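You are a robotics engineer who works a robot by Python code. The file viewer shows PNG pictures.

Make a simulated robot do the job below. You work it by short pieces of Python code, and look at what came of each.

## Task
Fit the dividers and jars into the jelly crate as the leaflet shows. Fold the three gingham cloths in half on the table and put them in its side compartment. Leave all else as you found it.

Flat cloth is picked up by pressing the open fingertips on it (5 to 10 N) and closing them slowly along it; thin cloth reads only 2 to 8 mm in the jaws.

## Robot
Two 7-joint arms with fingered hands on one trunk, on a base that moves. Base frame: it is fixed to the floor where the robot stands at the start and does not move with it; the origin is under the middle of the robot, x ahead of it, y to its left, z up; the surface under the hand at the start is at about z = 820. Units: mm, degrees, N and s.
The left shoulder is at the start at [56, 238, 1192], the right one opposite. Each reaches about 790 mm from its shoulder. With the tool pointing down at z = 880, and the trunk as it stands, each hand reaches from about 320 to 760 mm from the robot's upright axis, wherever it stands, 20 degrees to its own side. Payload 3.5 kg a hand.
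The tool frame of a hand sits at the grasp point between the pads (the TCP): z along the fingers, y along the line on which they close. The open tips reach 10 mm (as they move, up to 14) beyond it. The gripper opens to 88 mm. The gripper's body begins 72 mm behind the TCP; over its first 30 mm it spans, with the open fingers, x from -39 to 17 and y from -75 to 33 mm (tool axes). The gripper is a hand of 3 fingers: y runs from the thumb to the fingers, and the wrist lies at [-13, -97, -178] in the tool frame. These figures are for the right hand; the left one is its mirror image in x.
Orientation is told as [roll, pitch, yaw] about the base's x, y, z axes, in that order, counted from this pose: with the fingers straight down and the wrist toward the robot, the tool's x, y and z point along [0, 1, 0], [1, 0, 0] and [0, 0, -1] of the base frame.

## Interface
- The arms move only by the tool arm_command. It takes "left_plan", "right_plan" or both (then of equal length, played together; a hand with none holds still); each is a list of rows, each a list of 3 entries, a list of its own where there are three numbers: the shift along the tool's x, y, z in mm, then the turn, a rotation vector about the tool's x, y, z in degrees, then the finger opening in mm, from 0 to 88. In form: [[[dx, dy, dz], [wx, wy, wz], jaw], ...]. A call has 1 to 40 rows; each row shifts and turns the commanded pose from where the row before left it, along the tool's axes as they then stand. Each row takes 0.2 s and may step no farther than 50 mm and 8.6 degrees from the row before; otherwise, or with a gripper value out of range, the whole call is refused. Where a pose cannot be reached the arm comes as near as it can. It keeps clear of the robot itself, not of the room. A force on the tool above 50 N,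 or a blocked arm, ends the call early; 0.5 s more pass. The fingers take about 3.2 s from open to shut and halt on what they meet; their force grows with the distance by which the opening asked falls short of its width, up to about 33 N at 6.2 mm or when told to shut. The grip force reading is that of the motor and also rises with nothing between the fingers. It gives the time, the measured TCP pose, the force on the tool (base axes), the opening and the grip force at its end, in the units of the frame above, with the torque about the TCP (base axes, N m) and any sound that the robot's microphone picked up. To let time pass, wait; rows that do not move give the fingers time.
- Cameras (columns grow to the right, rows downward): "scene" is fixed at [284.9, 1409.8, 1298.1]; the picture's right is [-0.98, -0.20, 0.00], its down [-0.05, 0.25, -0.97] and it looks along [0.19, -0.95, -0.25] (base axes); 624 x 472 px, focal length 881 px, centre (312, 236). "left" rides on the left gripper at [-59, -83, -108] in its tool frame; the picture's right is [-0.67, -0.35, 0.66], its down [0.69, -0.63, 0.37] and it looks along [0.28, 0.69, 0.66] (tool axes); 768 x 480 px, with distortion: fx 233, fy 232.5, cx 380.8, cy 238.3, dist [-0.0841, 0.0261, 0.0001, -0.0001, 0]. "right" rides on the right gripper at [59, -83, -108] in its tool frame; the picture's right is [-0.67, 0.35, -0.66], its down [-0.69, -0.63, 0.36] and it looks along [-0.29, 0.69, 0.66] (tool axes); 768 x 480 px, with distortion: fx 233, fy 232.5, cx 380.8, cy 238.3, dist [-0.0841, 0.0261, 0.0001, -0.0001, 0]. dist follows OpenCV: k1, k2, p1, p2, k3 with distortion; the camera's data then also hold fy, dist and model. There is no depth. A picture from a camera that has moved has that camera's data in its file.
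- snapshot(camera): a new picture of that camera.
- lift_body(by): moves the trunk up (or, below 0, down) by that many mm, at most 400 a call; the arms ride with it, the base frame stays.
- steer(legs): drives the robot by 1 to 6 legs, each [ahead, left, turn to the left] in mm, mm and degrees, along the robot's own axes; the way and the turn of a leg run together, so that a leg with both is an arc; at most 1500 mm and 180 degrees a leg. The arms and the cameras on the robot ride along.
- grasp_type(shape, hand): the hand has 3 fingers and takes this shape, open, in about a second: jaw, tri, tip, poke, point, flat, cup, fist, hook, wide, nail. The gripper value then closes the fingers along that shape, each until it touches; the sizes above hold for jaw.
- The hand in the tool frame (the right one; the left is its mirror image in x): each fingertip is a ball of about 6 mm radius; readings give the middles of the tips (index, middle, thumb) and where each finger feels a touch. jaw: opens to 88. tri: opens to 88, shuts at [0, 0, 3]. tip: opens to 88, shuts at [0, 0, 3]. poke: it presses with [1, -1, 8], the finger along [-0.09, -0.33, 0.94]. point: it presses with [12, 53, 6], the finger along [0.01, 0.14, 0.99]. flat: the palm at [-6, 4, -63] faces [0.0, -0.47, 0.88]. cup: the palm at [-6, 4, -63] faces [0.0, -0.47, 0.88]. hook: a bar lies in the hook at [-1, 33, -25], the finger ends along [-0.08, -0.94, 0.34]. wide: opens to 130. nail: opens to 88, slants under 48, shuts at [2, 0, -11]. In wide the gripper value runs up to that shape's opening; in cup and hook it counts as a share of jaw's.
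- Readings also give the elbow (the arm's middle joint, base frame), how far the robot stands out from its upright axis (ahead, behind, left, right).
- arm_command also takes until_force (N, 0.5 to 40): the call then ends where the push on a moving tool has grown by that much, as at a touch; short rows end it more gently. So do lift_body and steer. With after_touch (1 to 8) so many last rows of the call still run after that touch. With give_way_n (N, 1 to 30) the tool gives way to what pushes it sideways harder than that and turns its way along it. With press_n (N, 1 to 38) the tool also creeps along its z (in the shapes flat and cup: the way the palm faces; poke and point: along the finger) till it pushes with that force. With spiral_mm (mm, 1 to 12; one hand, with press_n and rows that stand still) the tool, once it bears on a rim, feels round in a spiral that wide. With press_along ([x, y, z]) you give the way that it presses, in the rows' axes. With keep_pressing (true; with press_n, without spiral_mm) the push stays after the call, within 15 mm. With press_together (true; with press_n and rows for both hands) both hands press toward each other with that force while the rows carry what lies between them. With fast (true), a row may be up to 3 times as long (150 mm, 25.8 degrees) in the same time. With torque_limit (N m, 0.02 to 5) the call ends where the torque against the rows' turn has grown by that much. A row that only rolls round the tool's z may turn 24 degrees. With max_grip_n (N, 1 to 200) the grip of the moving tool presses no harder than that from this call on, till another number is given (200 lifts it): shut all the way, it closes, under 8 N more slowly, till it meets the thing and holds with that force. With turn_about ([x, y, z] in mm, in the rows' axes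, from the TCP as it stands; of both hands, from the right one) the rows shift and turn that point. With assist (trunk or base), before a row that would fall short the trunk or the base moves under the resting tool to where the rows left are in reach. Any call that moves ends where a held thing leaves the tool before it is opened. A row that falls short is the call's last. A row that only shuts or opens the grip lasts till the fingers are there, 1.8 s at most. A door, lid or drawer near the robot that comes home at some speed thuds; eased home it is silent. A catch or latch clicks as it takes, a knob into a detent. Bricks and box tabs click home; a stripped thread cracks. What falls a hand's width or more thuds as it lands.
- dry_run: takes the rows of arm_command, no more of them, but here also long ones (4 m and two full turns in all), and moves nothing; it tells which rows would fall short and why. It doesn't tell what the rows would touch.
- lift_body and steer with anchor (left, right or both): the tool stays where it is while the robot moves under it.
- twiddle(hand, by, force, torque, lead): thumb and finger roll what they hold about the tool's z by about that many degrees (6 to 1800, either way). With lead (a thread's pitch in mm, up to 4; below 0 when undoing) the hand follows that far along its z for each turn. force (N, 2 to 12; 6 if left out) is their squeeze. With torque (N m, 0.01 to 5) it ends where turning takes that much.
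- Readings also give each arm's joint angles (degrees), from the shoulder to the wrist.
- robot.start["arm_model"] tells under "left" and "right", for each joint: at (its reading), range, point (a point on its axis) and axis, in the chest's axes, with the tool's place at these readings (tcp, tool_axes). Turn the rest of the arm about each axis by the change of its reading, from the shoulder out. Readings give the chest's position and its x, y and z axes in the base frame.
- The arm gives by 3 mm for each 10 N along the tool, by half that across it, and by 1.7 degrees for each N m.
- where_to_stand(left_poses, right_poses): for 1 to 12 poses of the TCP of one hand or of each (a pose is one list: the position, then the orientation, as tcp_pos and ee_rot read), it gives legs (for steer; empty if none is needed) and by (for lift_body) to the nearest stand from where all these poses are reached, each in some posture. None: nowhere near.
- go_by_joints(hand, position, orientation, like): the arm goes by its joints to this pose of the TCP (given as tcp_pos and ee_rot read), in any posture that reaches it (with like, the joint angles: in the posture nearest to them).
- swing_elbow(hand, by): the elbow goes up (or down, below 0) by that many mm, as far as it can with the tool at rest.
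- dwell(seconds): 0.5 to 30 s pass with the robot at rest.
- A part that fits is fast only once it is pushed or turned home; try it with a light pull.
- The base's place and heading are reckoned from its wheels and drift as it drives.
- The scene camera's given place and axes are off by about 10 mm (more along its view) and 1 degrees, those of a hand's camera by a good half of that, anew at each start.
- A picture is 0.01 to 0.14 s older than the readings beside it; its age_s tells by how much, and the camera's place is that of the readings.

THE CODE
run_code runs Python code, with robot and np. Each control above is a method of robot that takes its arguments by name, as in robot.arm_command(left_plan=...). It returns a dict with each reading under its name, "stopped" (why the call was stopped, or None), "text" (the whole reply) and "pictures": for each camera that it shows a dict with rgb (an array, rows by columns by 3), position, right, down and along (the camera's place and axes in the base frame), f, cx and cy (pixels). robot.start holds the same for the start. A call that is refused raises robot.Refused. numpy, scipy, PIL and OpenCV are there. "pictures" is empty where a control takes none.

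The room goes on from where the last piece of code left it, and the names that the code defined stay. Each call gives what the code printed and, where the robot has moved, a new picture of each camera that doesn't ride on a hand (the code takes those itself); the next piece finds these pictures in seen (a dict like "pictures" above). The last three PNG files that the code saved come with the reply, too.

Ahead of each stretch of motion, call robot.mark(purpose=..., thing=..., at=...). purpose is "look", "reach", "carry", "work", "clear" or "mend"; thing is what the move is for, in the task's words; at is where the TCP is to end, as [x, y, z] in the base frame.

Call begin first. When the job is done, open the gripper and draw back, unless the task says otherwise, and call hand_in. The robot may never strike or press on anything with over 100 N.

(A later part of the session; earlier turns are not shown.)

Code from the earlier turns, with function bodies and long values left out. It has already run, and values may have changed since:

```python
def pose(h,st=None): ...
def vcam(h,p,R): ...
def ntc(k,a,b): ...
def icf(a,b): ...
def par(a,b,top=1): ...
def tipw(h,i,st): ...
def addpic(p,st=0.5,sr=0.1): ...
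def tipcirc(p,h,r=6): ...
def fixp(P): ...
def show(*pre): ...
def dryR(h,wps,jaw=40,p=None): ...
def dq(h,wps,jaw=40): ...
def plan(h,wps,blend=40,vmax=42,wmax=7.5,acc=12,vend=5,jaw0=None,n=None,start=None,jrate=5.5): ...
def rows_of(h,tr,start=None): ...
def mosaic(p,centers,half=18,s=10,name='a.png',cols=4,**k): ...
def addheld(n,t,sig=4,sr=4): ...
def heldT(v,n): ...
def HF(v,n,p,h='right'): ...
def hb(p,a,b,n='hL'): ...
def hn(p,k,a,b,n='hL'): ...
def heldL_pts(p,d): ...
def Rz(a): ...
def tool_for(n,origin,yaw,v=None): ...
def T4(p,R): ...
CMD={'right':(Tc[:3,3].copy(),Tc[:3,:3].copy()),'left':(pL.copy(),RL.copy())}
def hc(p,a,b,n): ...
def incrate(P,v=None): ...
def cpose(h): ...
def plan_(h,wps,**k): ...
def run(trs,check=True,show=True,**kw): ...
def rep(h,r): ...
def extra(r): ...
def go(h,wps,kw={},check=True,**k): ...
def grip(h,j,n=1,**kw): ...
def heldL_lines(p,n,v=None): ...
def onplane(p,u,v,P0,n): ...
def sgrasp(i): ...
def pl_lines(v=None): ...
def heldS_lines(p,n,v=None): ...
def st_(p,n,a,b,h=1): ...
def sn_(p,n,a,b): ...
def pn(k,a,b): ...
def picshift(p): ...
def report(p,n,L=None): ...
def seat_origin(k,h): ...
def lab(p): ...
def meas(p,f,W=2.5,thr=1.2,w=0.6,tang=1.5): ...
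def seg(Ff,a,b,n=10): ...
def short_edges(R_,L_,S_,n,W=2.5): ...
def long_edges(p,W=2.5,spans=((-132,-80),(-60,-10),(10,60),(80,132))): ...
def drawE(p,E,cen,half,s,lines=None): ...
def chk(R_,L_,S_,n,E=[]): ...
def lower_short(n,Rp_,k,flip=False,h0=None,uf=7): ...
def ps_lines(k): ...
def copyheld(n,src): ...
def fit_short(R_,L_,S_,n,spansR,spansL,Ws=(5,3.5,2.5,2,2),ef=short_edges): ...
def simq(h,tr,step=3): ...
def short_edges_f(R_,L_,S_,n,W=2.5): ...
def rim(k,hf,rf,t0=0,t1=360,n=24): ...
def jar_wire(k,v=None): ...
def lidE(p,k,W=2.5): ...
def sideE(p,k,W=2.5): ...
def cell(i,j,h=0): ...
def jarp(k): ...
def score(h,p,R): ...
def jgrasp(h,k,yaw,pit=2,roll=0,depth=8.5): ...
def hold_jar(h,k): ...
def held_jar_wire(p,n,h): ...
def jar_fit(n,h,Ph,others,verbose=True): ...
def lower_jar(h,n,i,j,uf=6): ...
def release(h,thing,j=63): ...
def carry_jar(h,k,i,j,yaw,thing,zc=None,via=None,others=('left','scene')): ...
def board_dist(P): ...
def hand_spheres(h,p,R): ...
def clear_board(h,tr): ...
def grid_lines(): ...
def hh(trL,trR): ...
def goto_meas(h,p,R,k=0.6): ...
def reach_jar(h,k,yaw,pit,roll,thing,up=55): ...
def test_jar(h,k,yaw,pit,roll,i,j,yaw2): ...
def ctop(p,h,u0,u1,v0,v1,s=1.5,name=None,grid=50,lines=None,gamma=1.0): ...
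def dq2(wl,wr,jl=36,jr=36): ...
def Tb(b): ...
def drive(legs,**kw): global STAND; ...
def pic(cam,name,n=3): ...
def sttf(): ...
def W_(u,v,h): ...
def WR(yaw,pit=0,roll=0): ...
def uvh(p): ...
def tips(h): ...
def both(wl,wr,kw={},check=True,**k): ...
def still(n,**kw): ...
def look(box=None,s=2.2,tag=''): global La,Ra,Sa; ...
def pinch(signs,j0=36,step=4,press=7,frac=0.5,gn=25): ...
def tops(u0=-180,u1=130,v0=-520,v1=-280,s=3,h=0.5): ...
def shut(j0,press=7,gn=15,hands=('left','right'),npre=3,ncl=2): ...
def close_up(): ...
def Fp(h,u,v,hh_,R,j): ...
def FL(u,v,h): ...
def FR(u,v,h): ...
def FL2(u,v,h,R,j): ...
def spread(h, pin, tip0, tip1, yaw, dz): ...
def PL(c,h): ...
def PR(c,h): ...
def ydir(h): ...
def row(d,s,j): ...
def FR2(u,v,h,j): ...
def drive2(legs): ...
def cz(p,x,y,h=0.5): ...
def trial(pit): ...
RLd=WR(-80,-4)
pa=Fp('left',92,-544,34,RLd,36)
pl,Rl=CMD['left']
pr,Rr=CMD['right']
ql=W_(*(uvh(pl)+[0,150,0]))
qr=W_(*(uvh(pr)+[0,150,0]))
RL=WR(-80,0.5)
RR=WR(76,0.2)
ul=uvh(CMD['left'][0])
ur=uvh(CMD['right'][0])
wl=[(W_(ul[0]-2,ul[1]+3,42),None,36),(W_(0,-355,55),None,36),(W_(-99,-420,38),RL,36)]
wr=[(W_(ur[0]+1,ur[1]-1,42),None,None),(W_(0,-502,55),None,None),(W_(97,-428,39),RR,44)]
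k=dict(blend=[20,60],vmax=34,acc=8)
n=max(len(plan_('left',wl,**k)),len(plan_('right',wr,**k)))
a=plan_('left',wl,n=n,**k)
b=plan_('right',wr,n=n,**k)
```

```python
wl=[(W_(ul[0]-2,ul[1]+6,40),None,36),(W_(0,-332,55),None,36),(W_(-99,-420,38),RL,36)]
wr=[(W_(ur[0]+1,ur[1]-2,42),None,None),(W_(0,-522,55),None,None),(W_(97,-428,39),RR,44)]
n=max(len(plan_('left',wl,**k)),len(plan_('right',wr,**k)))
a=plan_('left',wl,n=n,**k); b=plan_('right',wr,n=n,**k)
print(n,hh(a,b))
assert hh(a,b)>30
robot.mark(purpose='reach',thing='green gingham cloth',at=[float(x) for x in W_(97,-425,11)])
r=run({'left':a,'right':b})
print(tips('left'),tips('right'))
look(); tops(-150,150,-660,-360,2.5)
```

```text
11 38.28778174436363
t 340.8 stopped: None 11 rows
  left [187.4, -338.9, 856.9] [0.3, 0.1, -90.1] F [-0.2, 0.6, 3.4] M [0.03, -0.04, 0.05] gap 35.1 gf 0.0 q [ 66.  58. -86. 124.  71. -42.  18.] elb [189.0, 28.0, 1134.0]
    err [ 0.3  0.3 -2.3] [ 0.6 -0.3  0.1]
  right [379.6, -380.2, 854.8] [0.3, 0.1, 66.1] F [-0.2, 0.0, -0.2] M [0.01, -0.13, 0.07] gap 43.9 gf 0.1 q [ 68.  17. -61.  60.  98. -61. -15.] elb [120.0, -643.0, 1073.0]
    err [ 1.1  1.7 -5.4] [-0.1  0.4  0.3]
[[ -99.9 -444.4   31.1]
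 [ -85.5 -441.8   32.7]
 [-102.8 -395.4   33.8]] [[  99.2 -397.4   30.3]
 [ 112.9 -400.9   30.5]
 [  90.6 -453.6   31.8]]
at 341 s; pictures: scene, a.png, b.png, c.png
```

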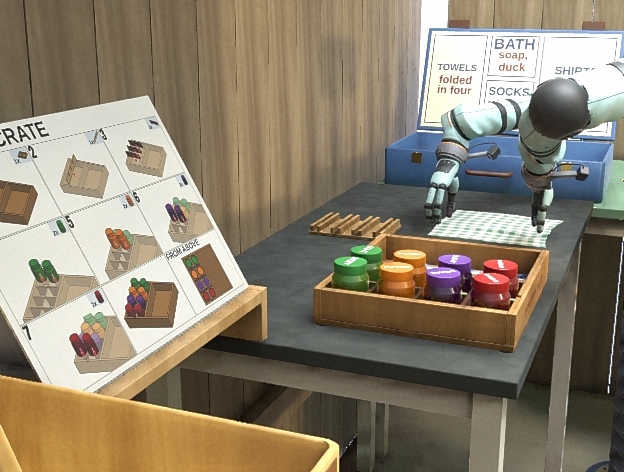

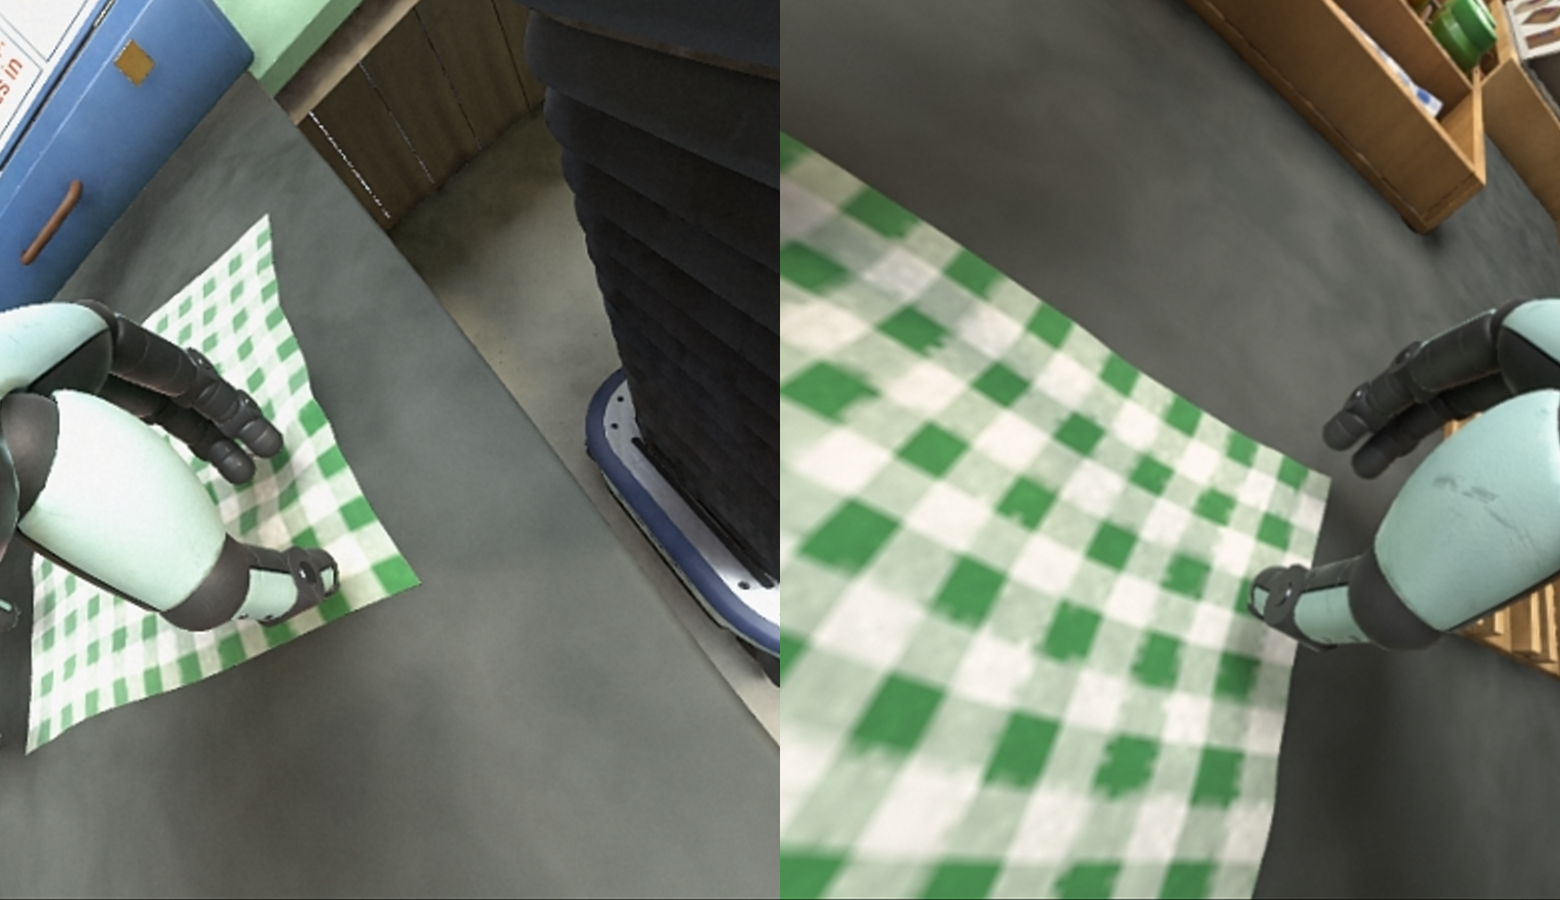

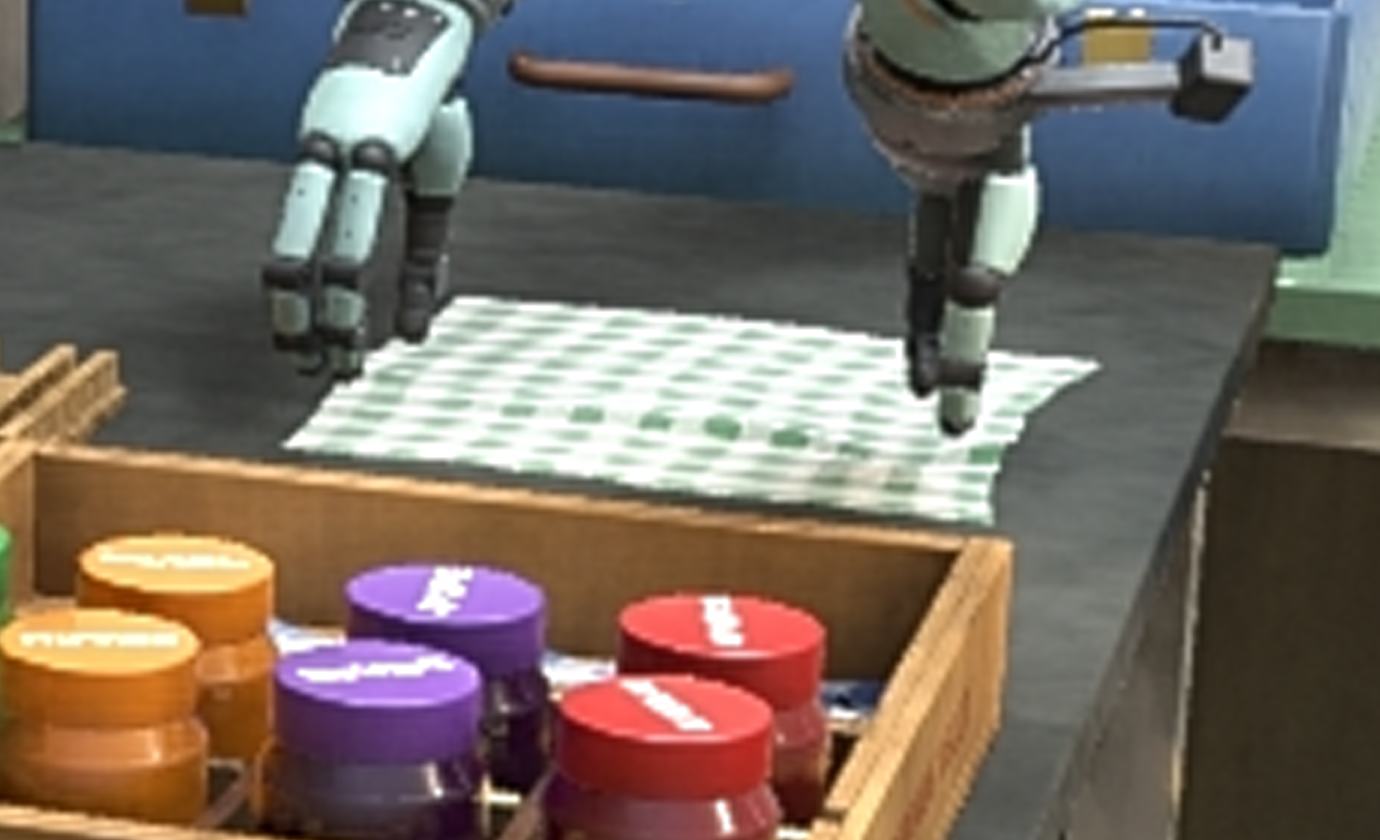

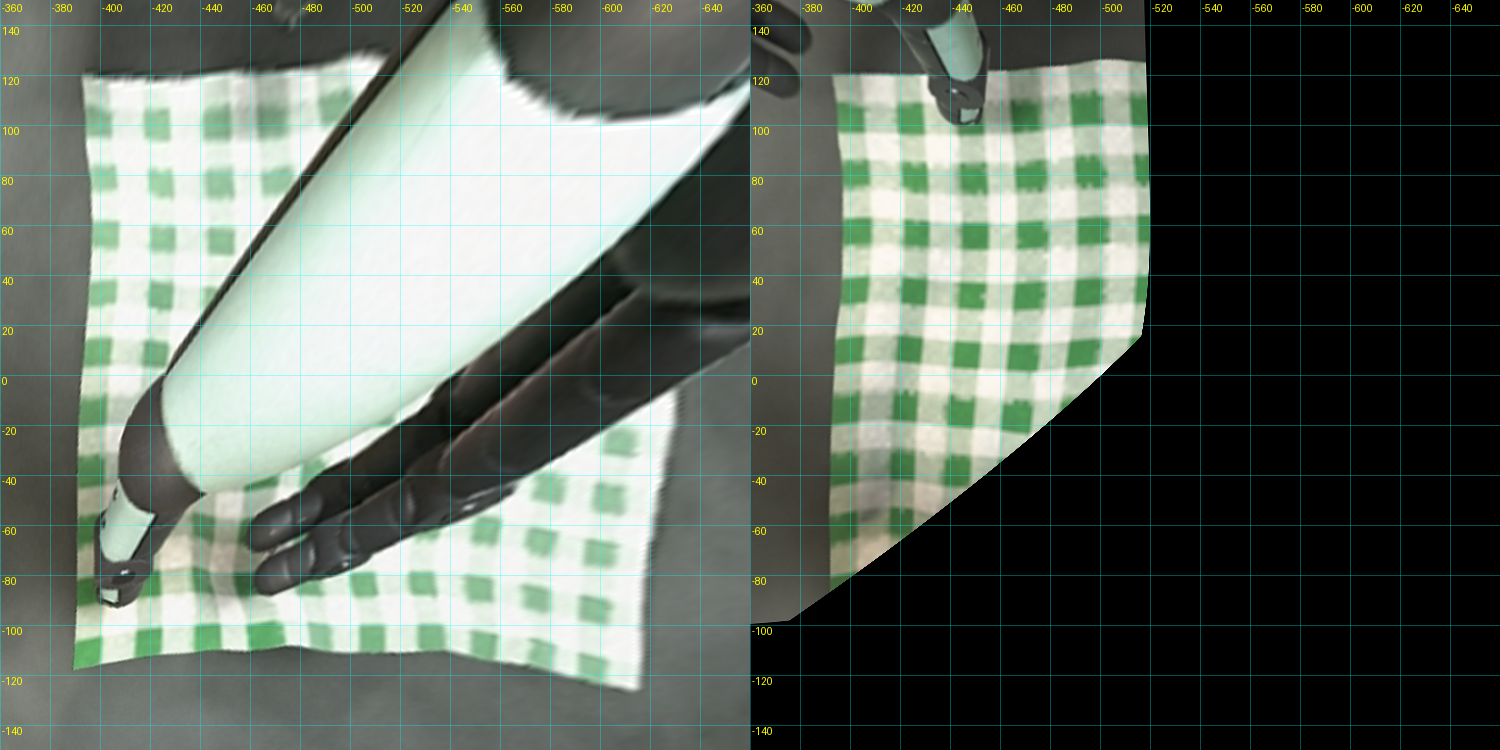

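```python
ml=uvh(pose('left')[0]); mr=uvh(pose('right')[0]); print(ml,mr)
pl=W_(*(uvh(CMD['left'][0])+[0.5,2.3,10.9-ml[2]])); pr=W_(*(uvh(CMD['right'][0])+[0,4.8,10.9-mr[2]]))
r=both([(pl,WR(-80,1.2),36)],[(pr,WR(76,0.6),44)],vmax=12,acc=5)
print(tips('left'),tips('right'))
```

```text
[ -98.8 -419.6   35.8] [  97.6 -426.1   33.7]
t 341.8 stopped: None 3 rows
  left [188.5, -336.5, 832.6] [0.2, -0.9, -90.1] F [-0.7, -1.0, 0.0] M [-0.1, -0.21, 0.03] gap 35.1 gf 0.1 q [ 62.  56. -86. 120.  68. -38.  14.] elb [183.0, 29.0, 1118.0]
    err [ 0.6  0.4 -1.8] [ 0.3 -0.2  0.1]
  right [380.5, -375.4, 832.3] [0.3, 0.1, 66.1] F [0.9, -0.5, 0.7] M [-0.03, 0.17, 0.17] gap 43.9 gf 0.1 q [ 67.  14. -61.  55.  97. -59. -19.] elb [117.0, -630.0, 1063.0]
    err [ 1.2  1.7 -5.2] [-0.5  0.6  0.3]
  uvh [ -98.2 -417.    11.5] [  97.7 -421.2   11.2]
[[ -99.2 -442.     7.2]
 [ -84.9 -439.3    8.8]
 [-102.1 -392.9    9.1]] [[  99.3 -392.5    7.8]
 [ 112.9 -396.     8. ]
 [  90.7 -448.7    9.3]]
at 342 s; pictures: scene
```

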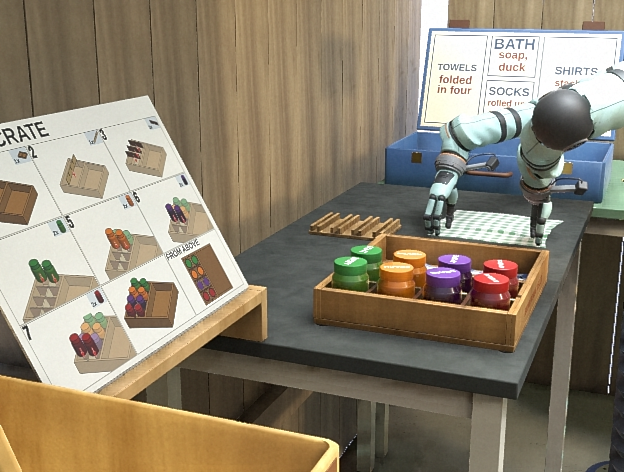

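```python
r=shut(0,press=8,gn=25)
look(); close_up(); tops(-150,150,-660,-360,2.5)
```

```text
344.8 stopped in row 4 (left hand): the held thing left the tool; the commanded pose is now the measured one
  left [187.8, -336.6, 829.9] [0.3, -0.9, -90.1] F [0.9, -0.2, 4.8] M [-0.17, -0.1, -0.04] gap 0.0 gf 0.2 q [ 62.  56. -86. 120.  68. -38.  14.] elb [183.0, 29.0, 1116.0]
    [ -98.9 -417.2    8.8] [[-4.9, 7.2, 3.0], [9.5, -1.4, 2.6], [-0.5, -6.6, 2.3]] None
  right [380.4, -375.7, 829.9] [0.3, 0.1, 66.1] F [1.4, -1.1, -1.3] M [0.17, 0.22, 0.23] gap 14.1 gf 25.5 q [ 67.  14. -60.  54.  97. -59. -20.] elb [117.0, -629.0, 1062.0]
    [  97.6 -421.5    8.8] [[5.0, 8.0, 1.1], [-9.2, 13.1, -0.2], [0.3, 2.6, -3.0]] None
  > stopped in row 4 (left hand): the held thing left the tool; the commanded pose is now the measured one
at 350 s; pictures: scene, a.png, b.png, c.png
```

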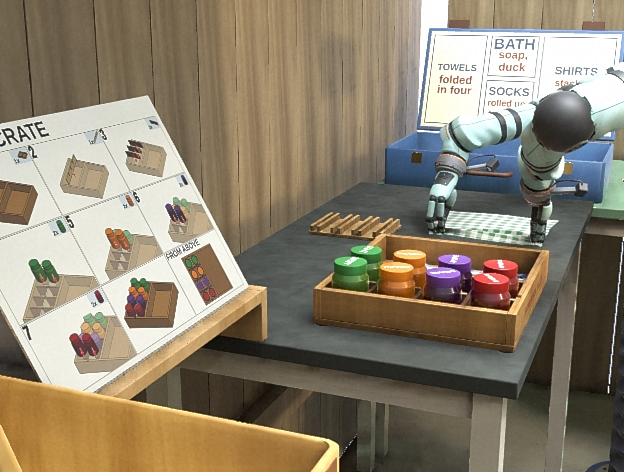

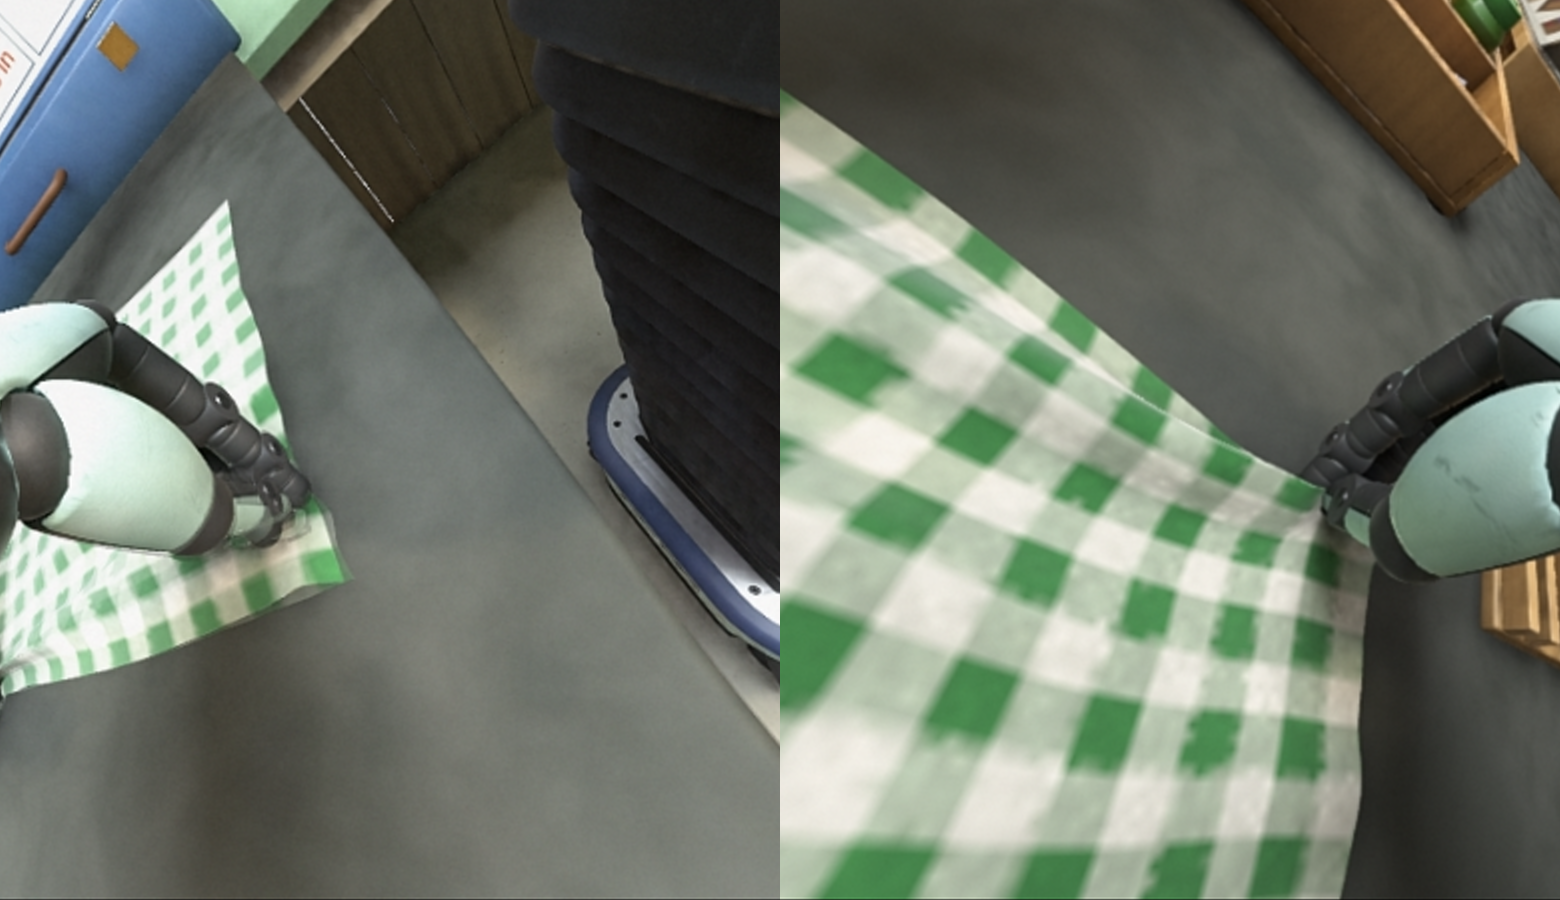

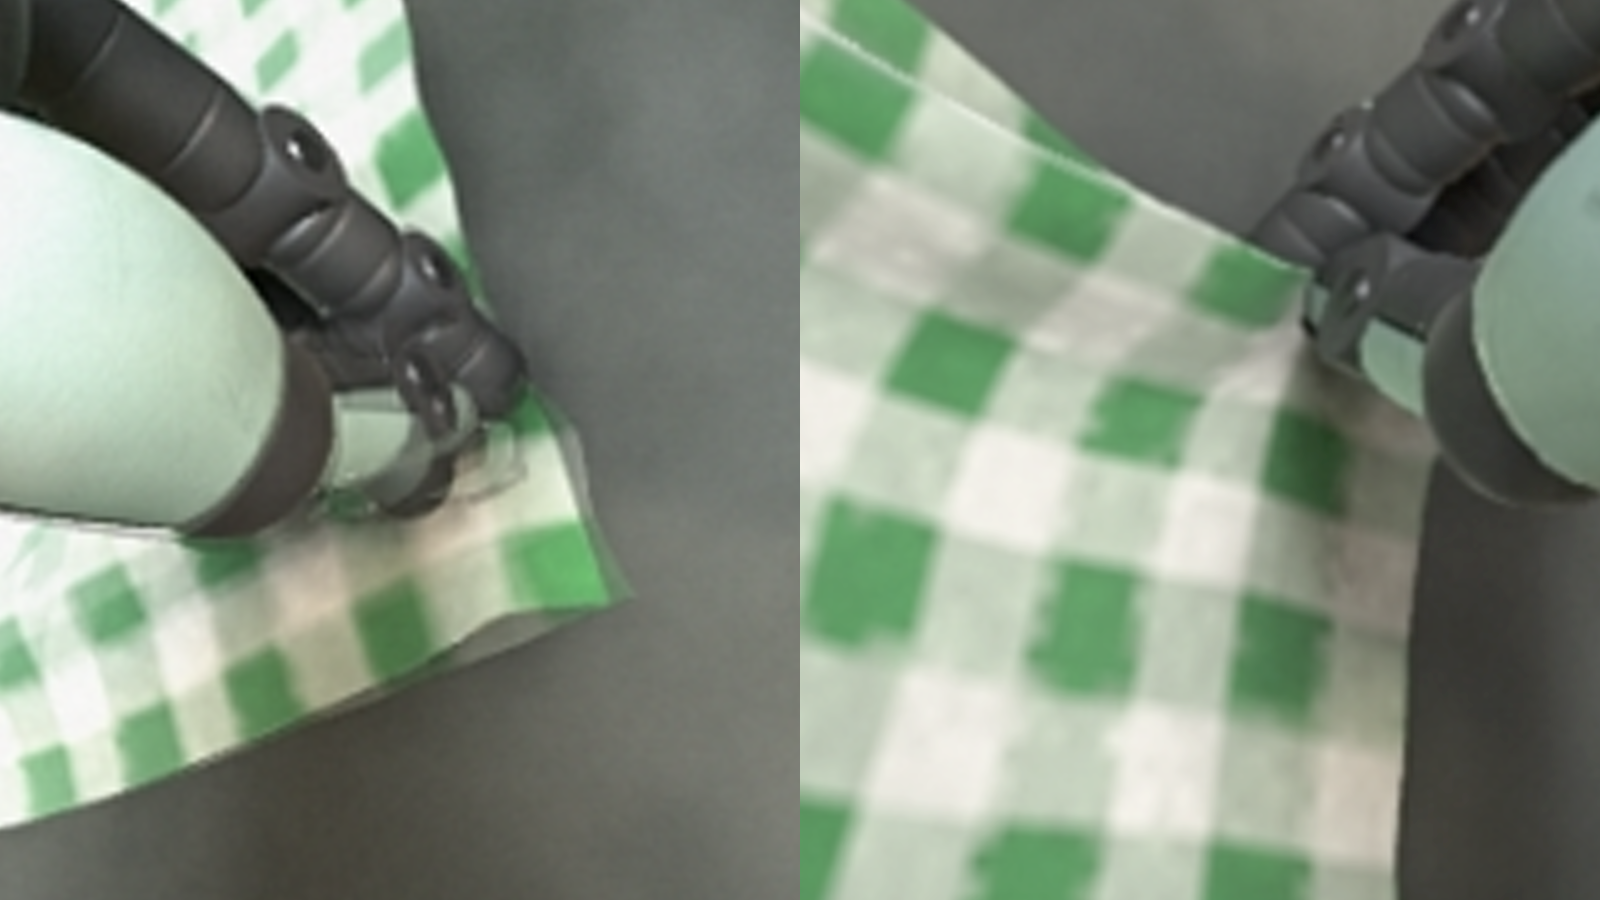

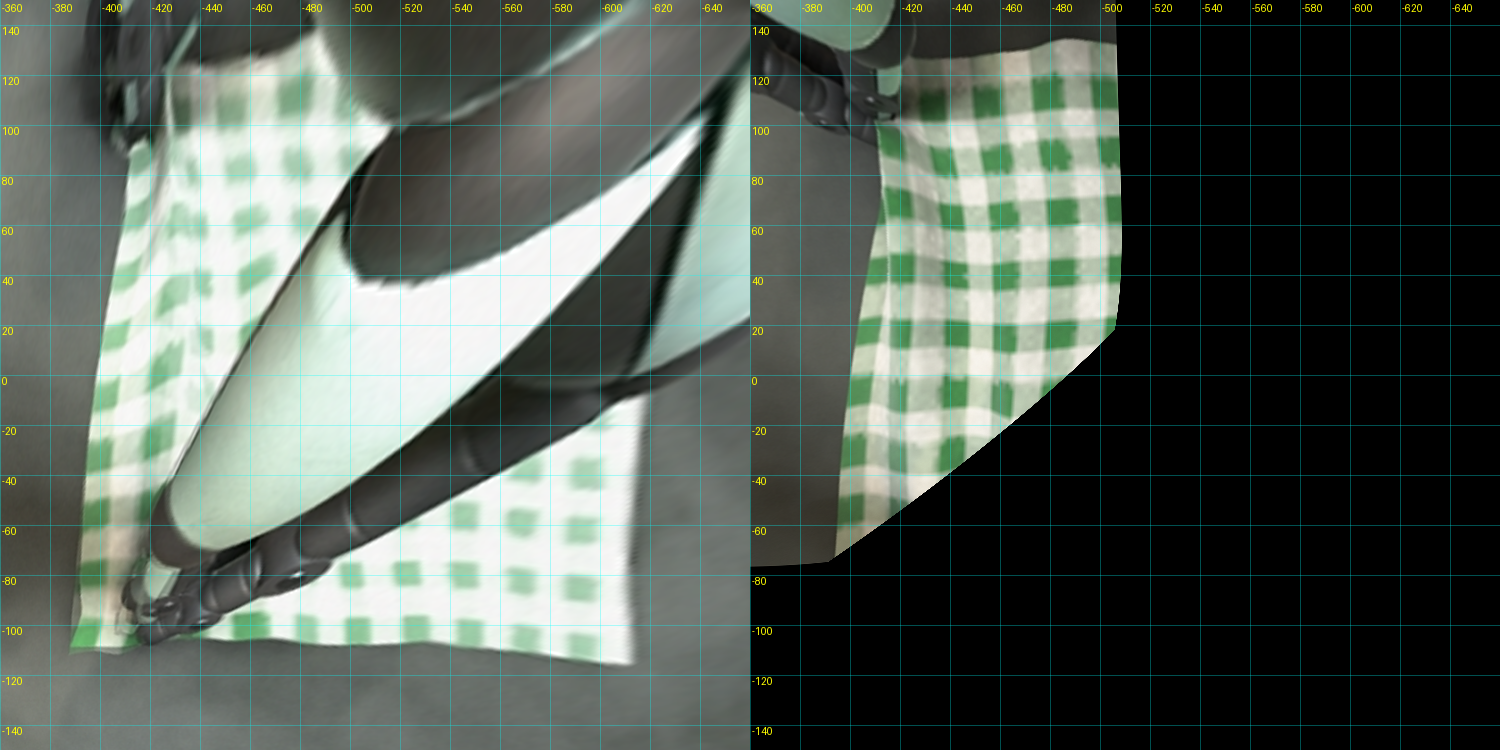

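```python
robot.mark(purpose='mend',thing='green gingham cloth',at=[float(x) for x in W_(-92,-417,11)])
RL=WR(-80,3.0)
p=uvh(CMD['left'][0]); print(p)
r=go('left',[(W_(p[0]+1,p[1],17),None,4),(W_(p[0]+5,p[1],21),RL,38)],blend=3,vmax=14,acc=6,jrate=6)
print(tips('left'),tips('right'),r['right_fingertips'],r['right_finger_gap'],r['right_gripper_force'],r['right_ft_force'])
look(); close_up(); tops(-150,150,-660,-360,2.5)
```

```text
[ -98.9 -417.2    8.8]
t 353.0 stopped: None 8 rows
  left [192.4, -337.2, 839.6] [-0.1, -2.6, -90.0] F [0.4, -1.3, 0.0] M [-0.03, -0.04, -0.06] gap 36.1 gf 0.0 q [ 63.  58. -86. 120.  70. -36.  12.] elb [183.0, 33.0, 1123.0]
    err [-0.2  0.2 -2.6] [0.4 0.1 0.2]
[[ -94.8 -442.8   15.8]
 [ -80.1 -439.6   16.4]
 [ -97.5 -392.8   14.5]] [[  94.5 -415.1    6.9]
 [ 109.7 -410.2    6.1]
 [ 101.3 -416.9   11.9]] [[4.5, 4.9, 2.0], [-9.1, 13.2, 2.7], [-2.5, 4.7, -3.0]] 5.7 25.1 [0.5, 0.1, 1.6]
at 353 s; pictures: scene, a.png, b.png, c.png
```

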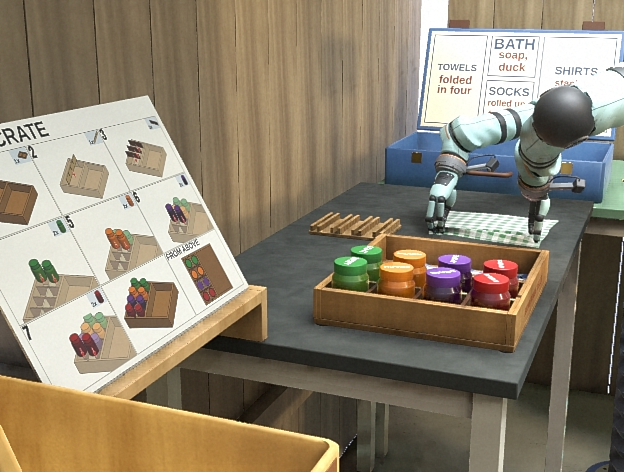

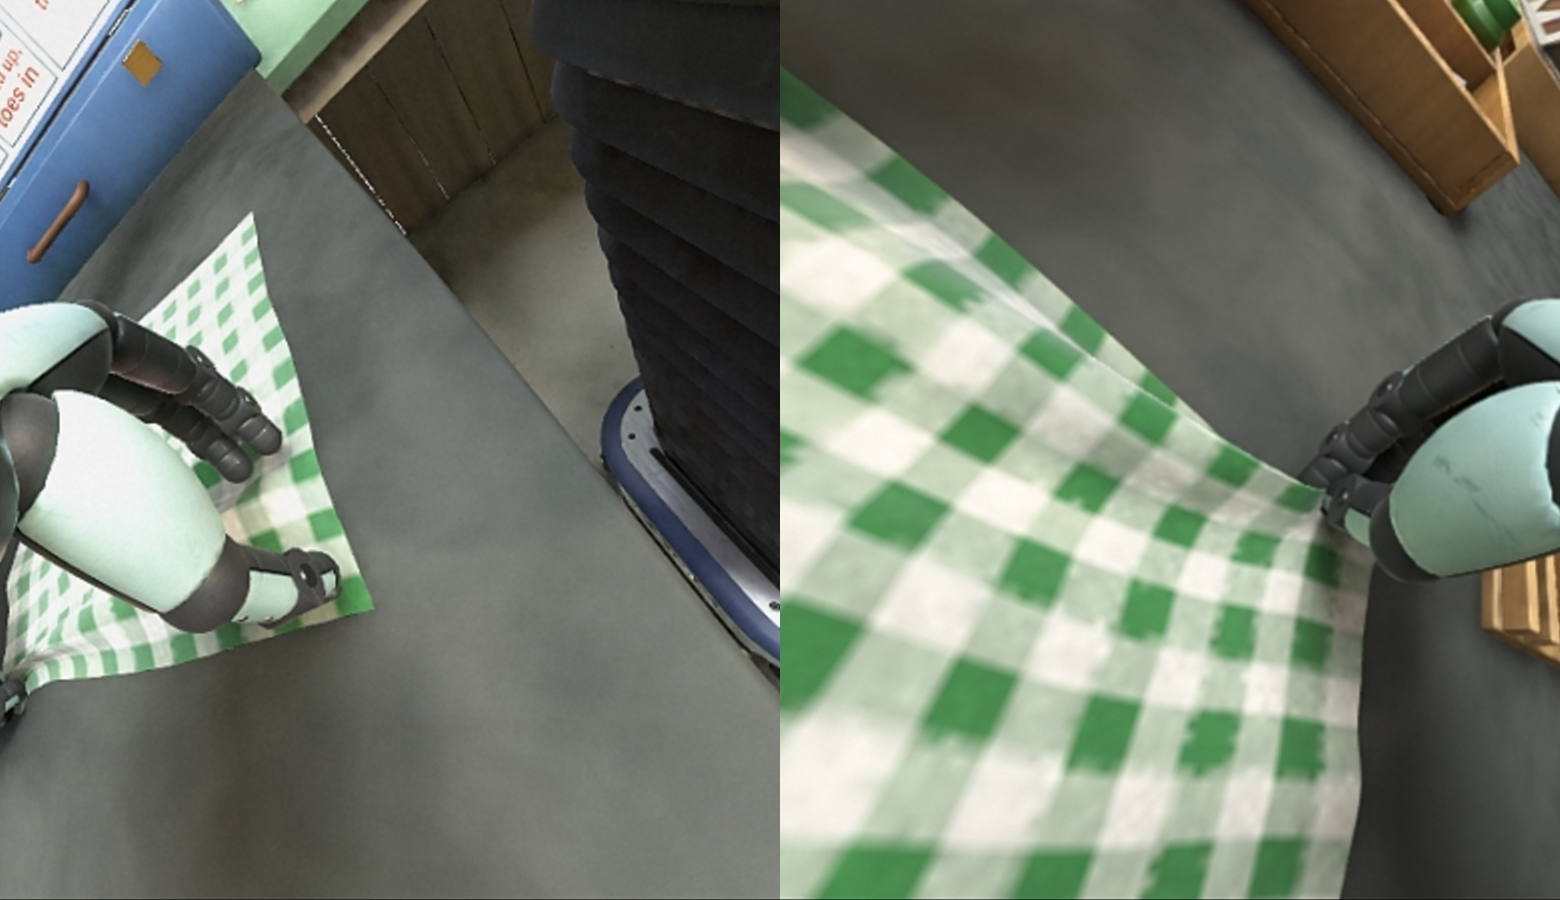

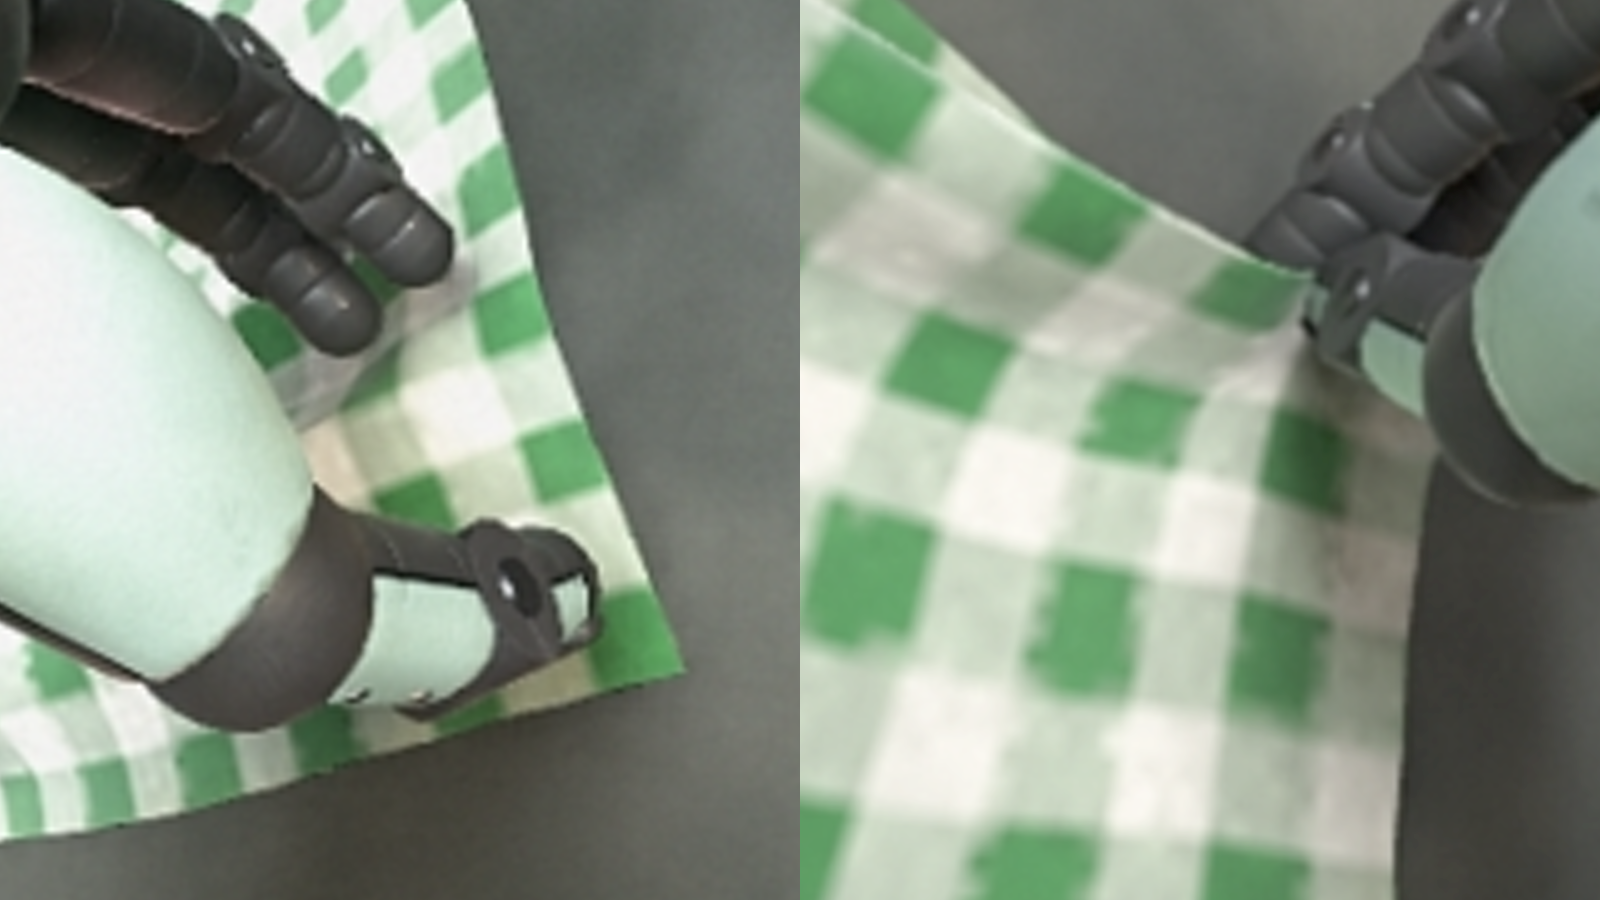

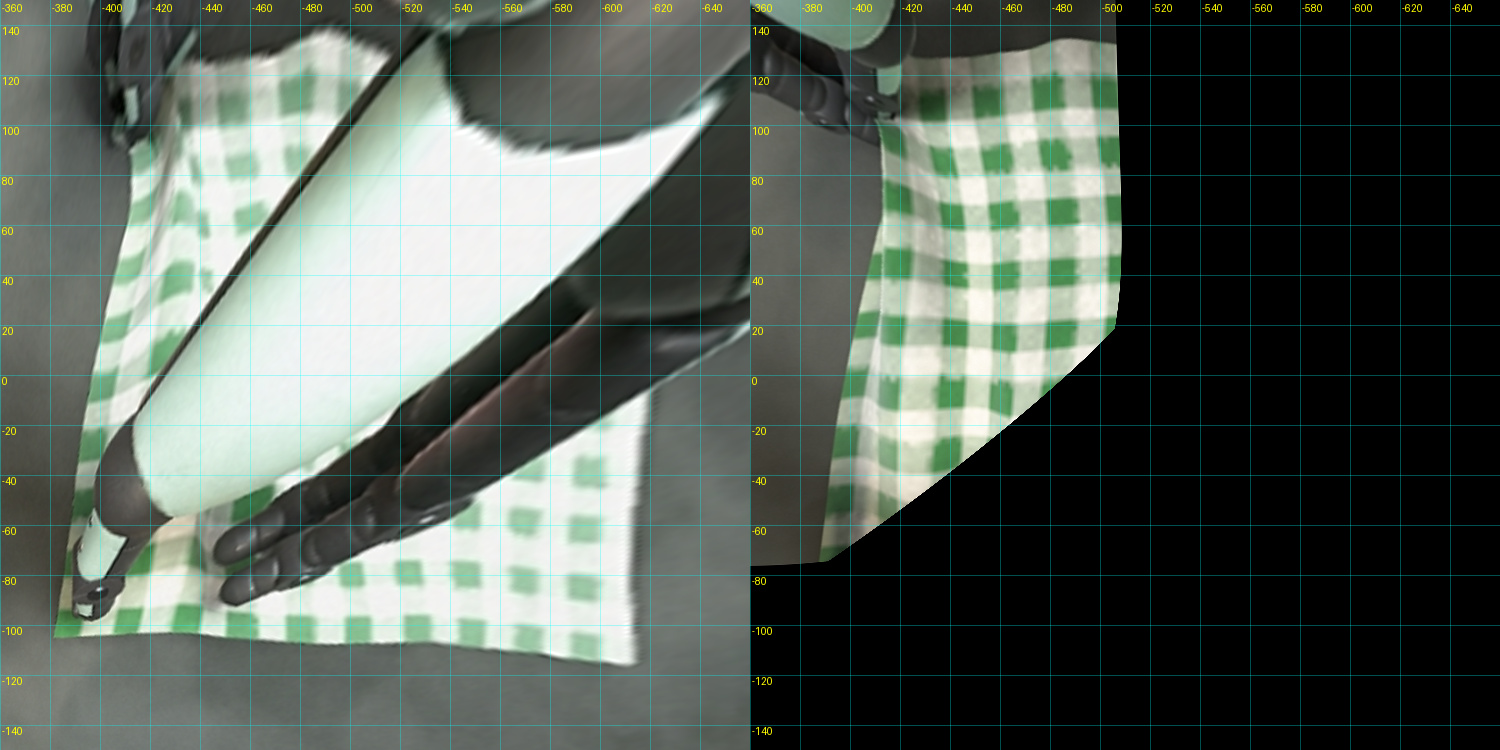

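```python
ml=uvh(pose('left')[0]); print(ml)
RL=WR(-80,2.2)
pl=W_(*(uvh(CMD['left'][0])+[7,5.5,10.8-ml[2]]))
r=go('left',[(pl,RL,38)],vmax=10,acc=5)
print(tips('left'))
r=shut(0,press=8,gn=15,hands=('left',))
print(r['right_fingertips'],r['right_finger_gap'],r['right_gripper_force'])
look(); close_up(); tops(-150,150,-660,-360,2.5)
```

```text
[ -94.2 -417.    18.5]
t 353.7 stopped: None 2 rows
  left [200.6, -332.6, 832.5] [-0.3, -2.2, -90.1] F [-0.8, 1.0, 2.0] M [-0.23, -0.21, 0.25] gap 37.4 gf 0.0 q [ 63.  58. -88. 118.  73. -34.   8.] elb [184.0, 32.0, 1125.0]
    err [ 0.2  0.5 -2.1] [0.  0.3 0.1]
[[ -87.6 -436.8    8.6]
 [ -72.9 -433.6    9.1]
 [ -90.6 -385.6    7.9]]
357.3 None
  left [199.5, -332.9, 828.7] [-0.2, -2.1, -90.0] F [-1.9, 4.9, 9.7] M [-0.2, -0.11, 0.18] gap 0.0 gf 15.0 q [ 63.  57. -88. 118.  72. -34.   8.] elb [183.0, 31.0, 1122.0]
    [ -88.  -411.5    7.6] [[-4.4, -3.8, 0.9], [8.9, -5.5, 1.3], [-0.8, -8.6, 1.4]] None
[[4.5, 4.9, 2.0], [-9.1, 13.2, 2.7], [-2.5, 4.7, -3.0]] 5.7 25.1
at 357 s; pictures: scene, a.png, b.png, c.png
```

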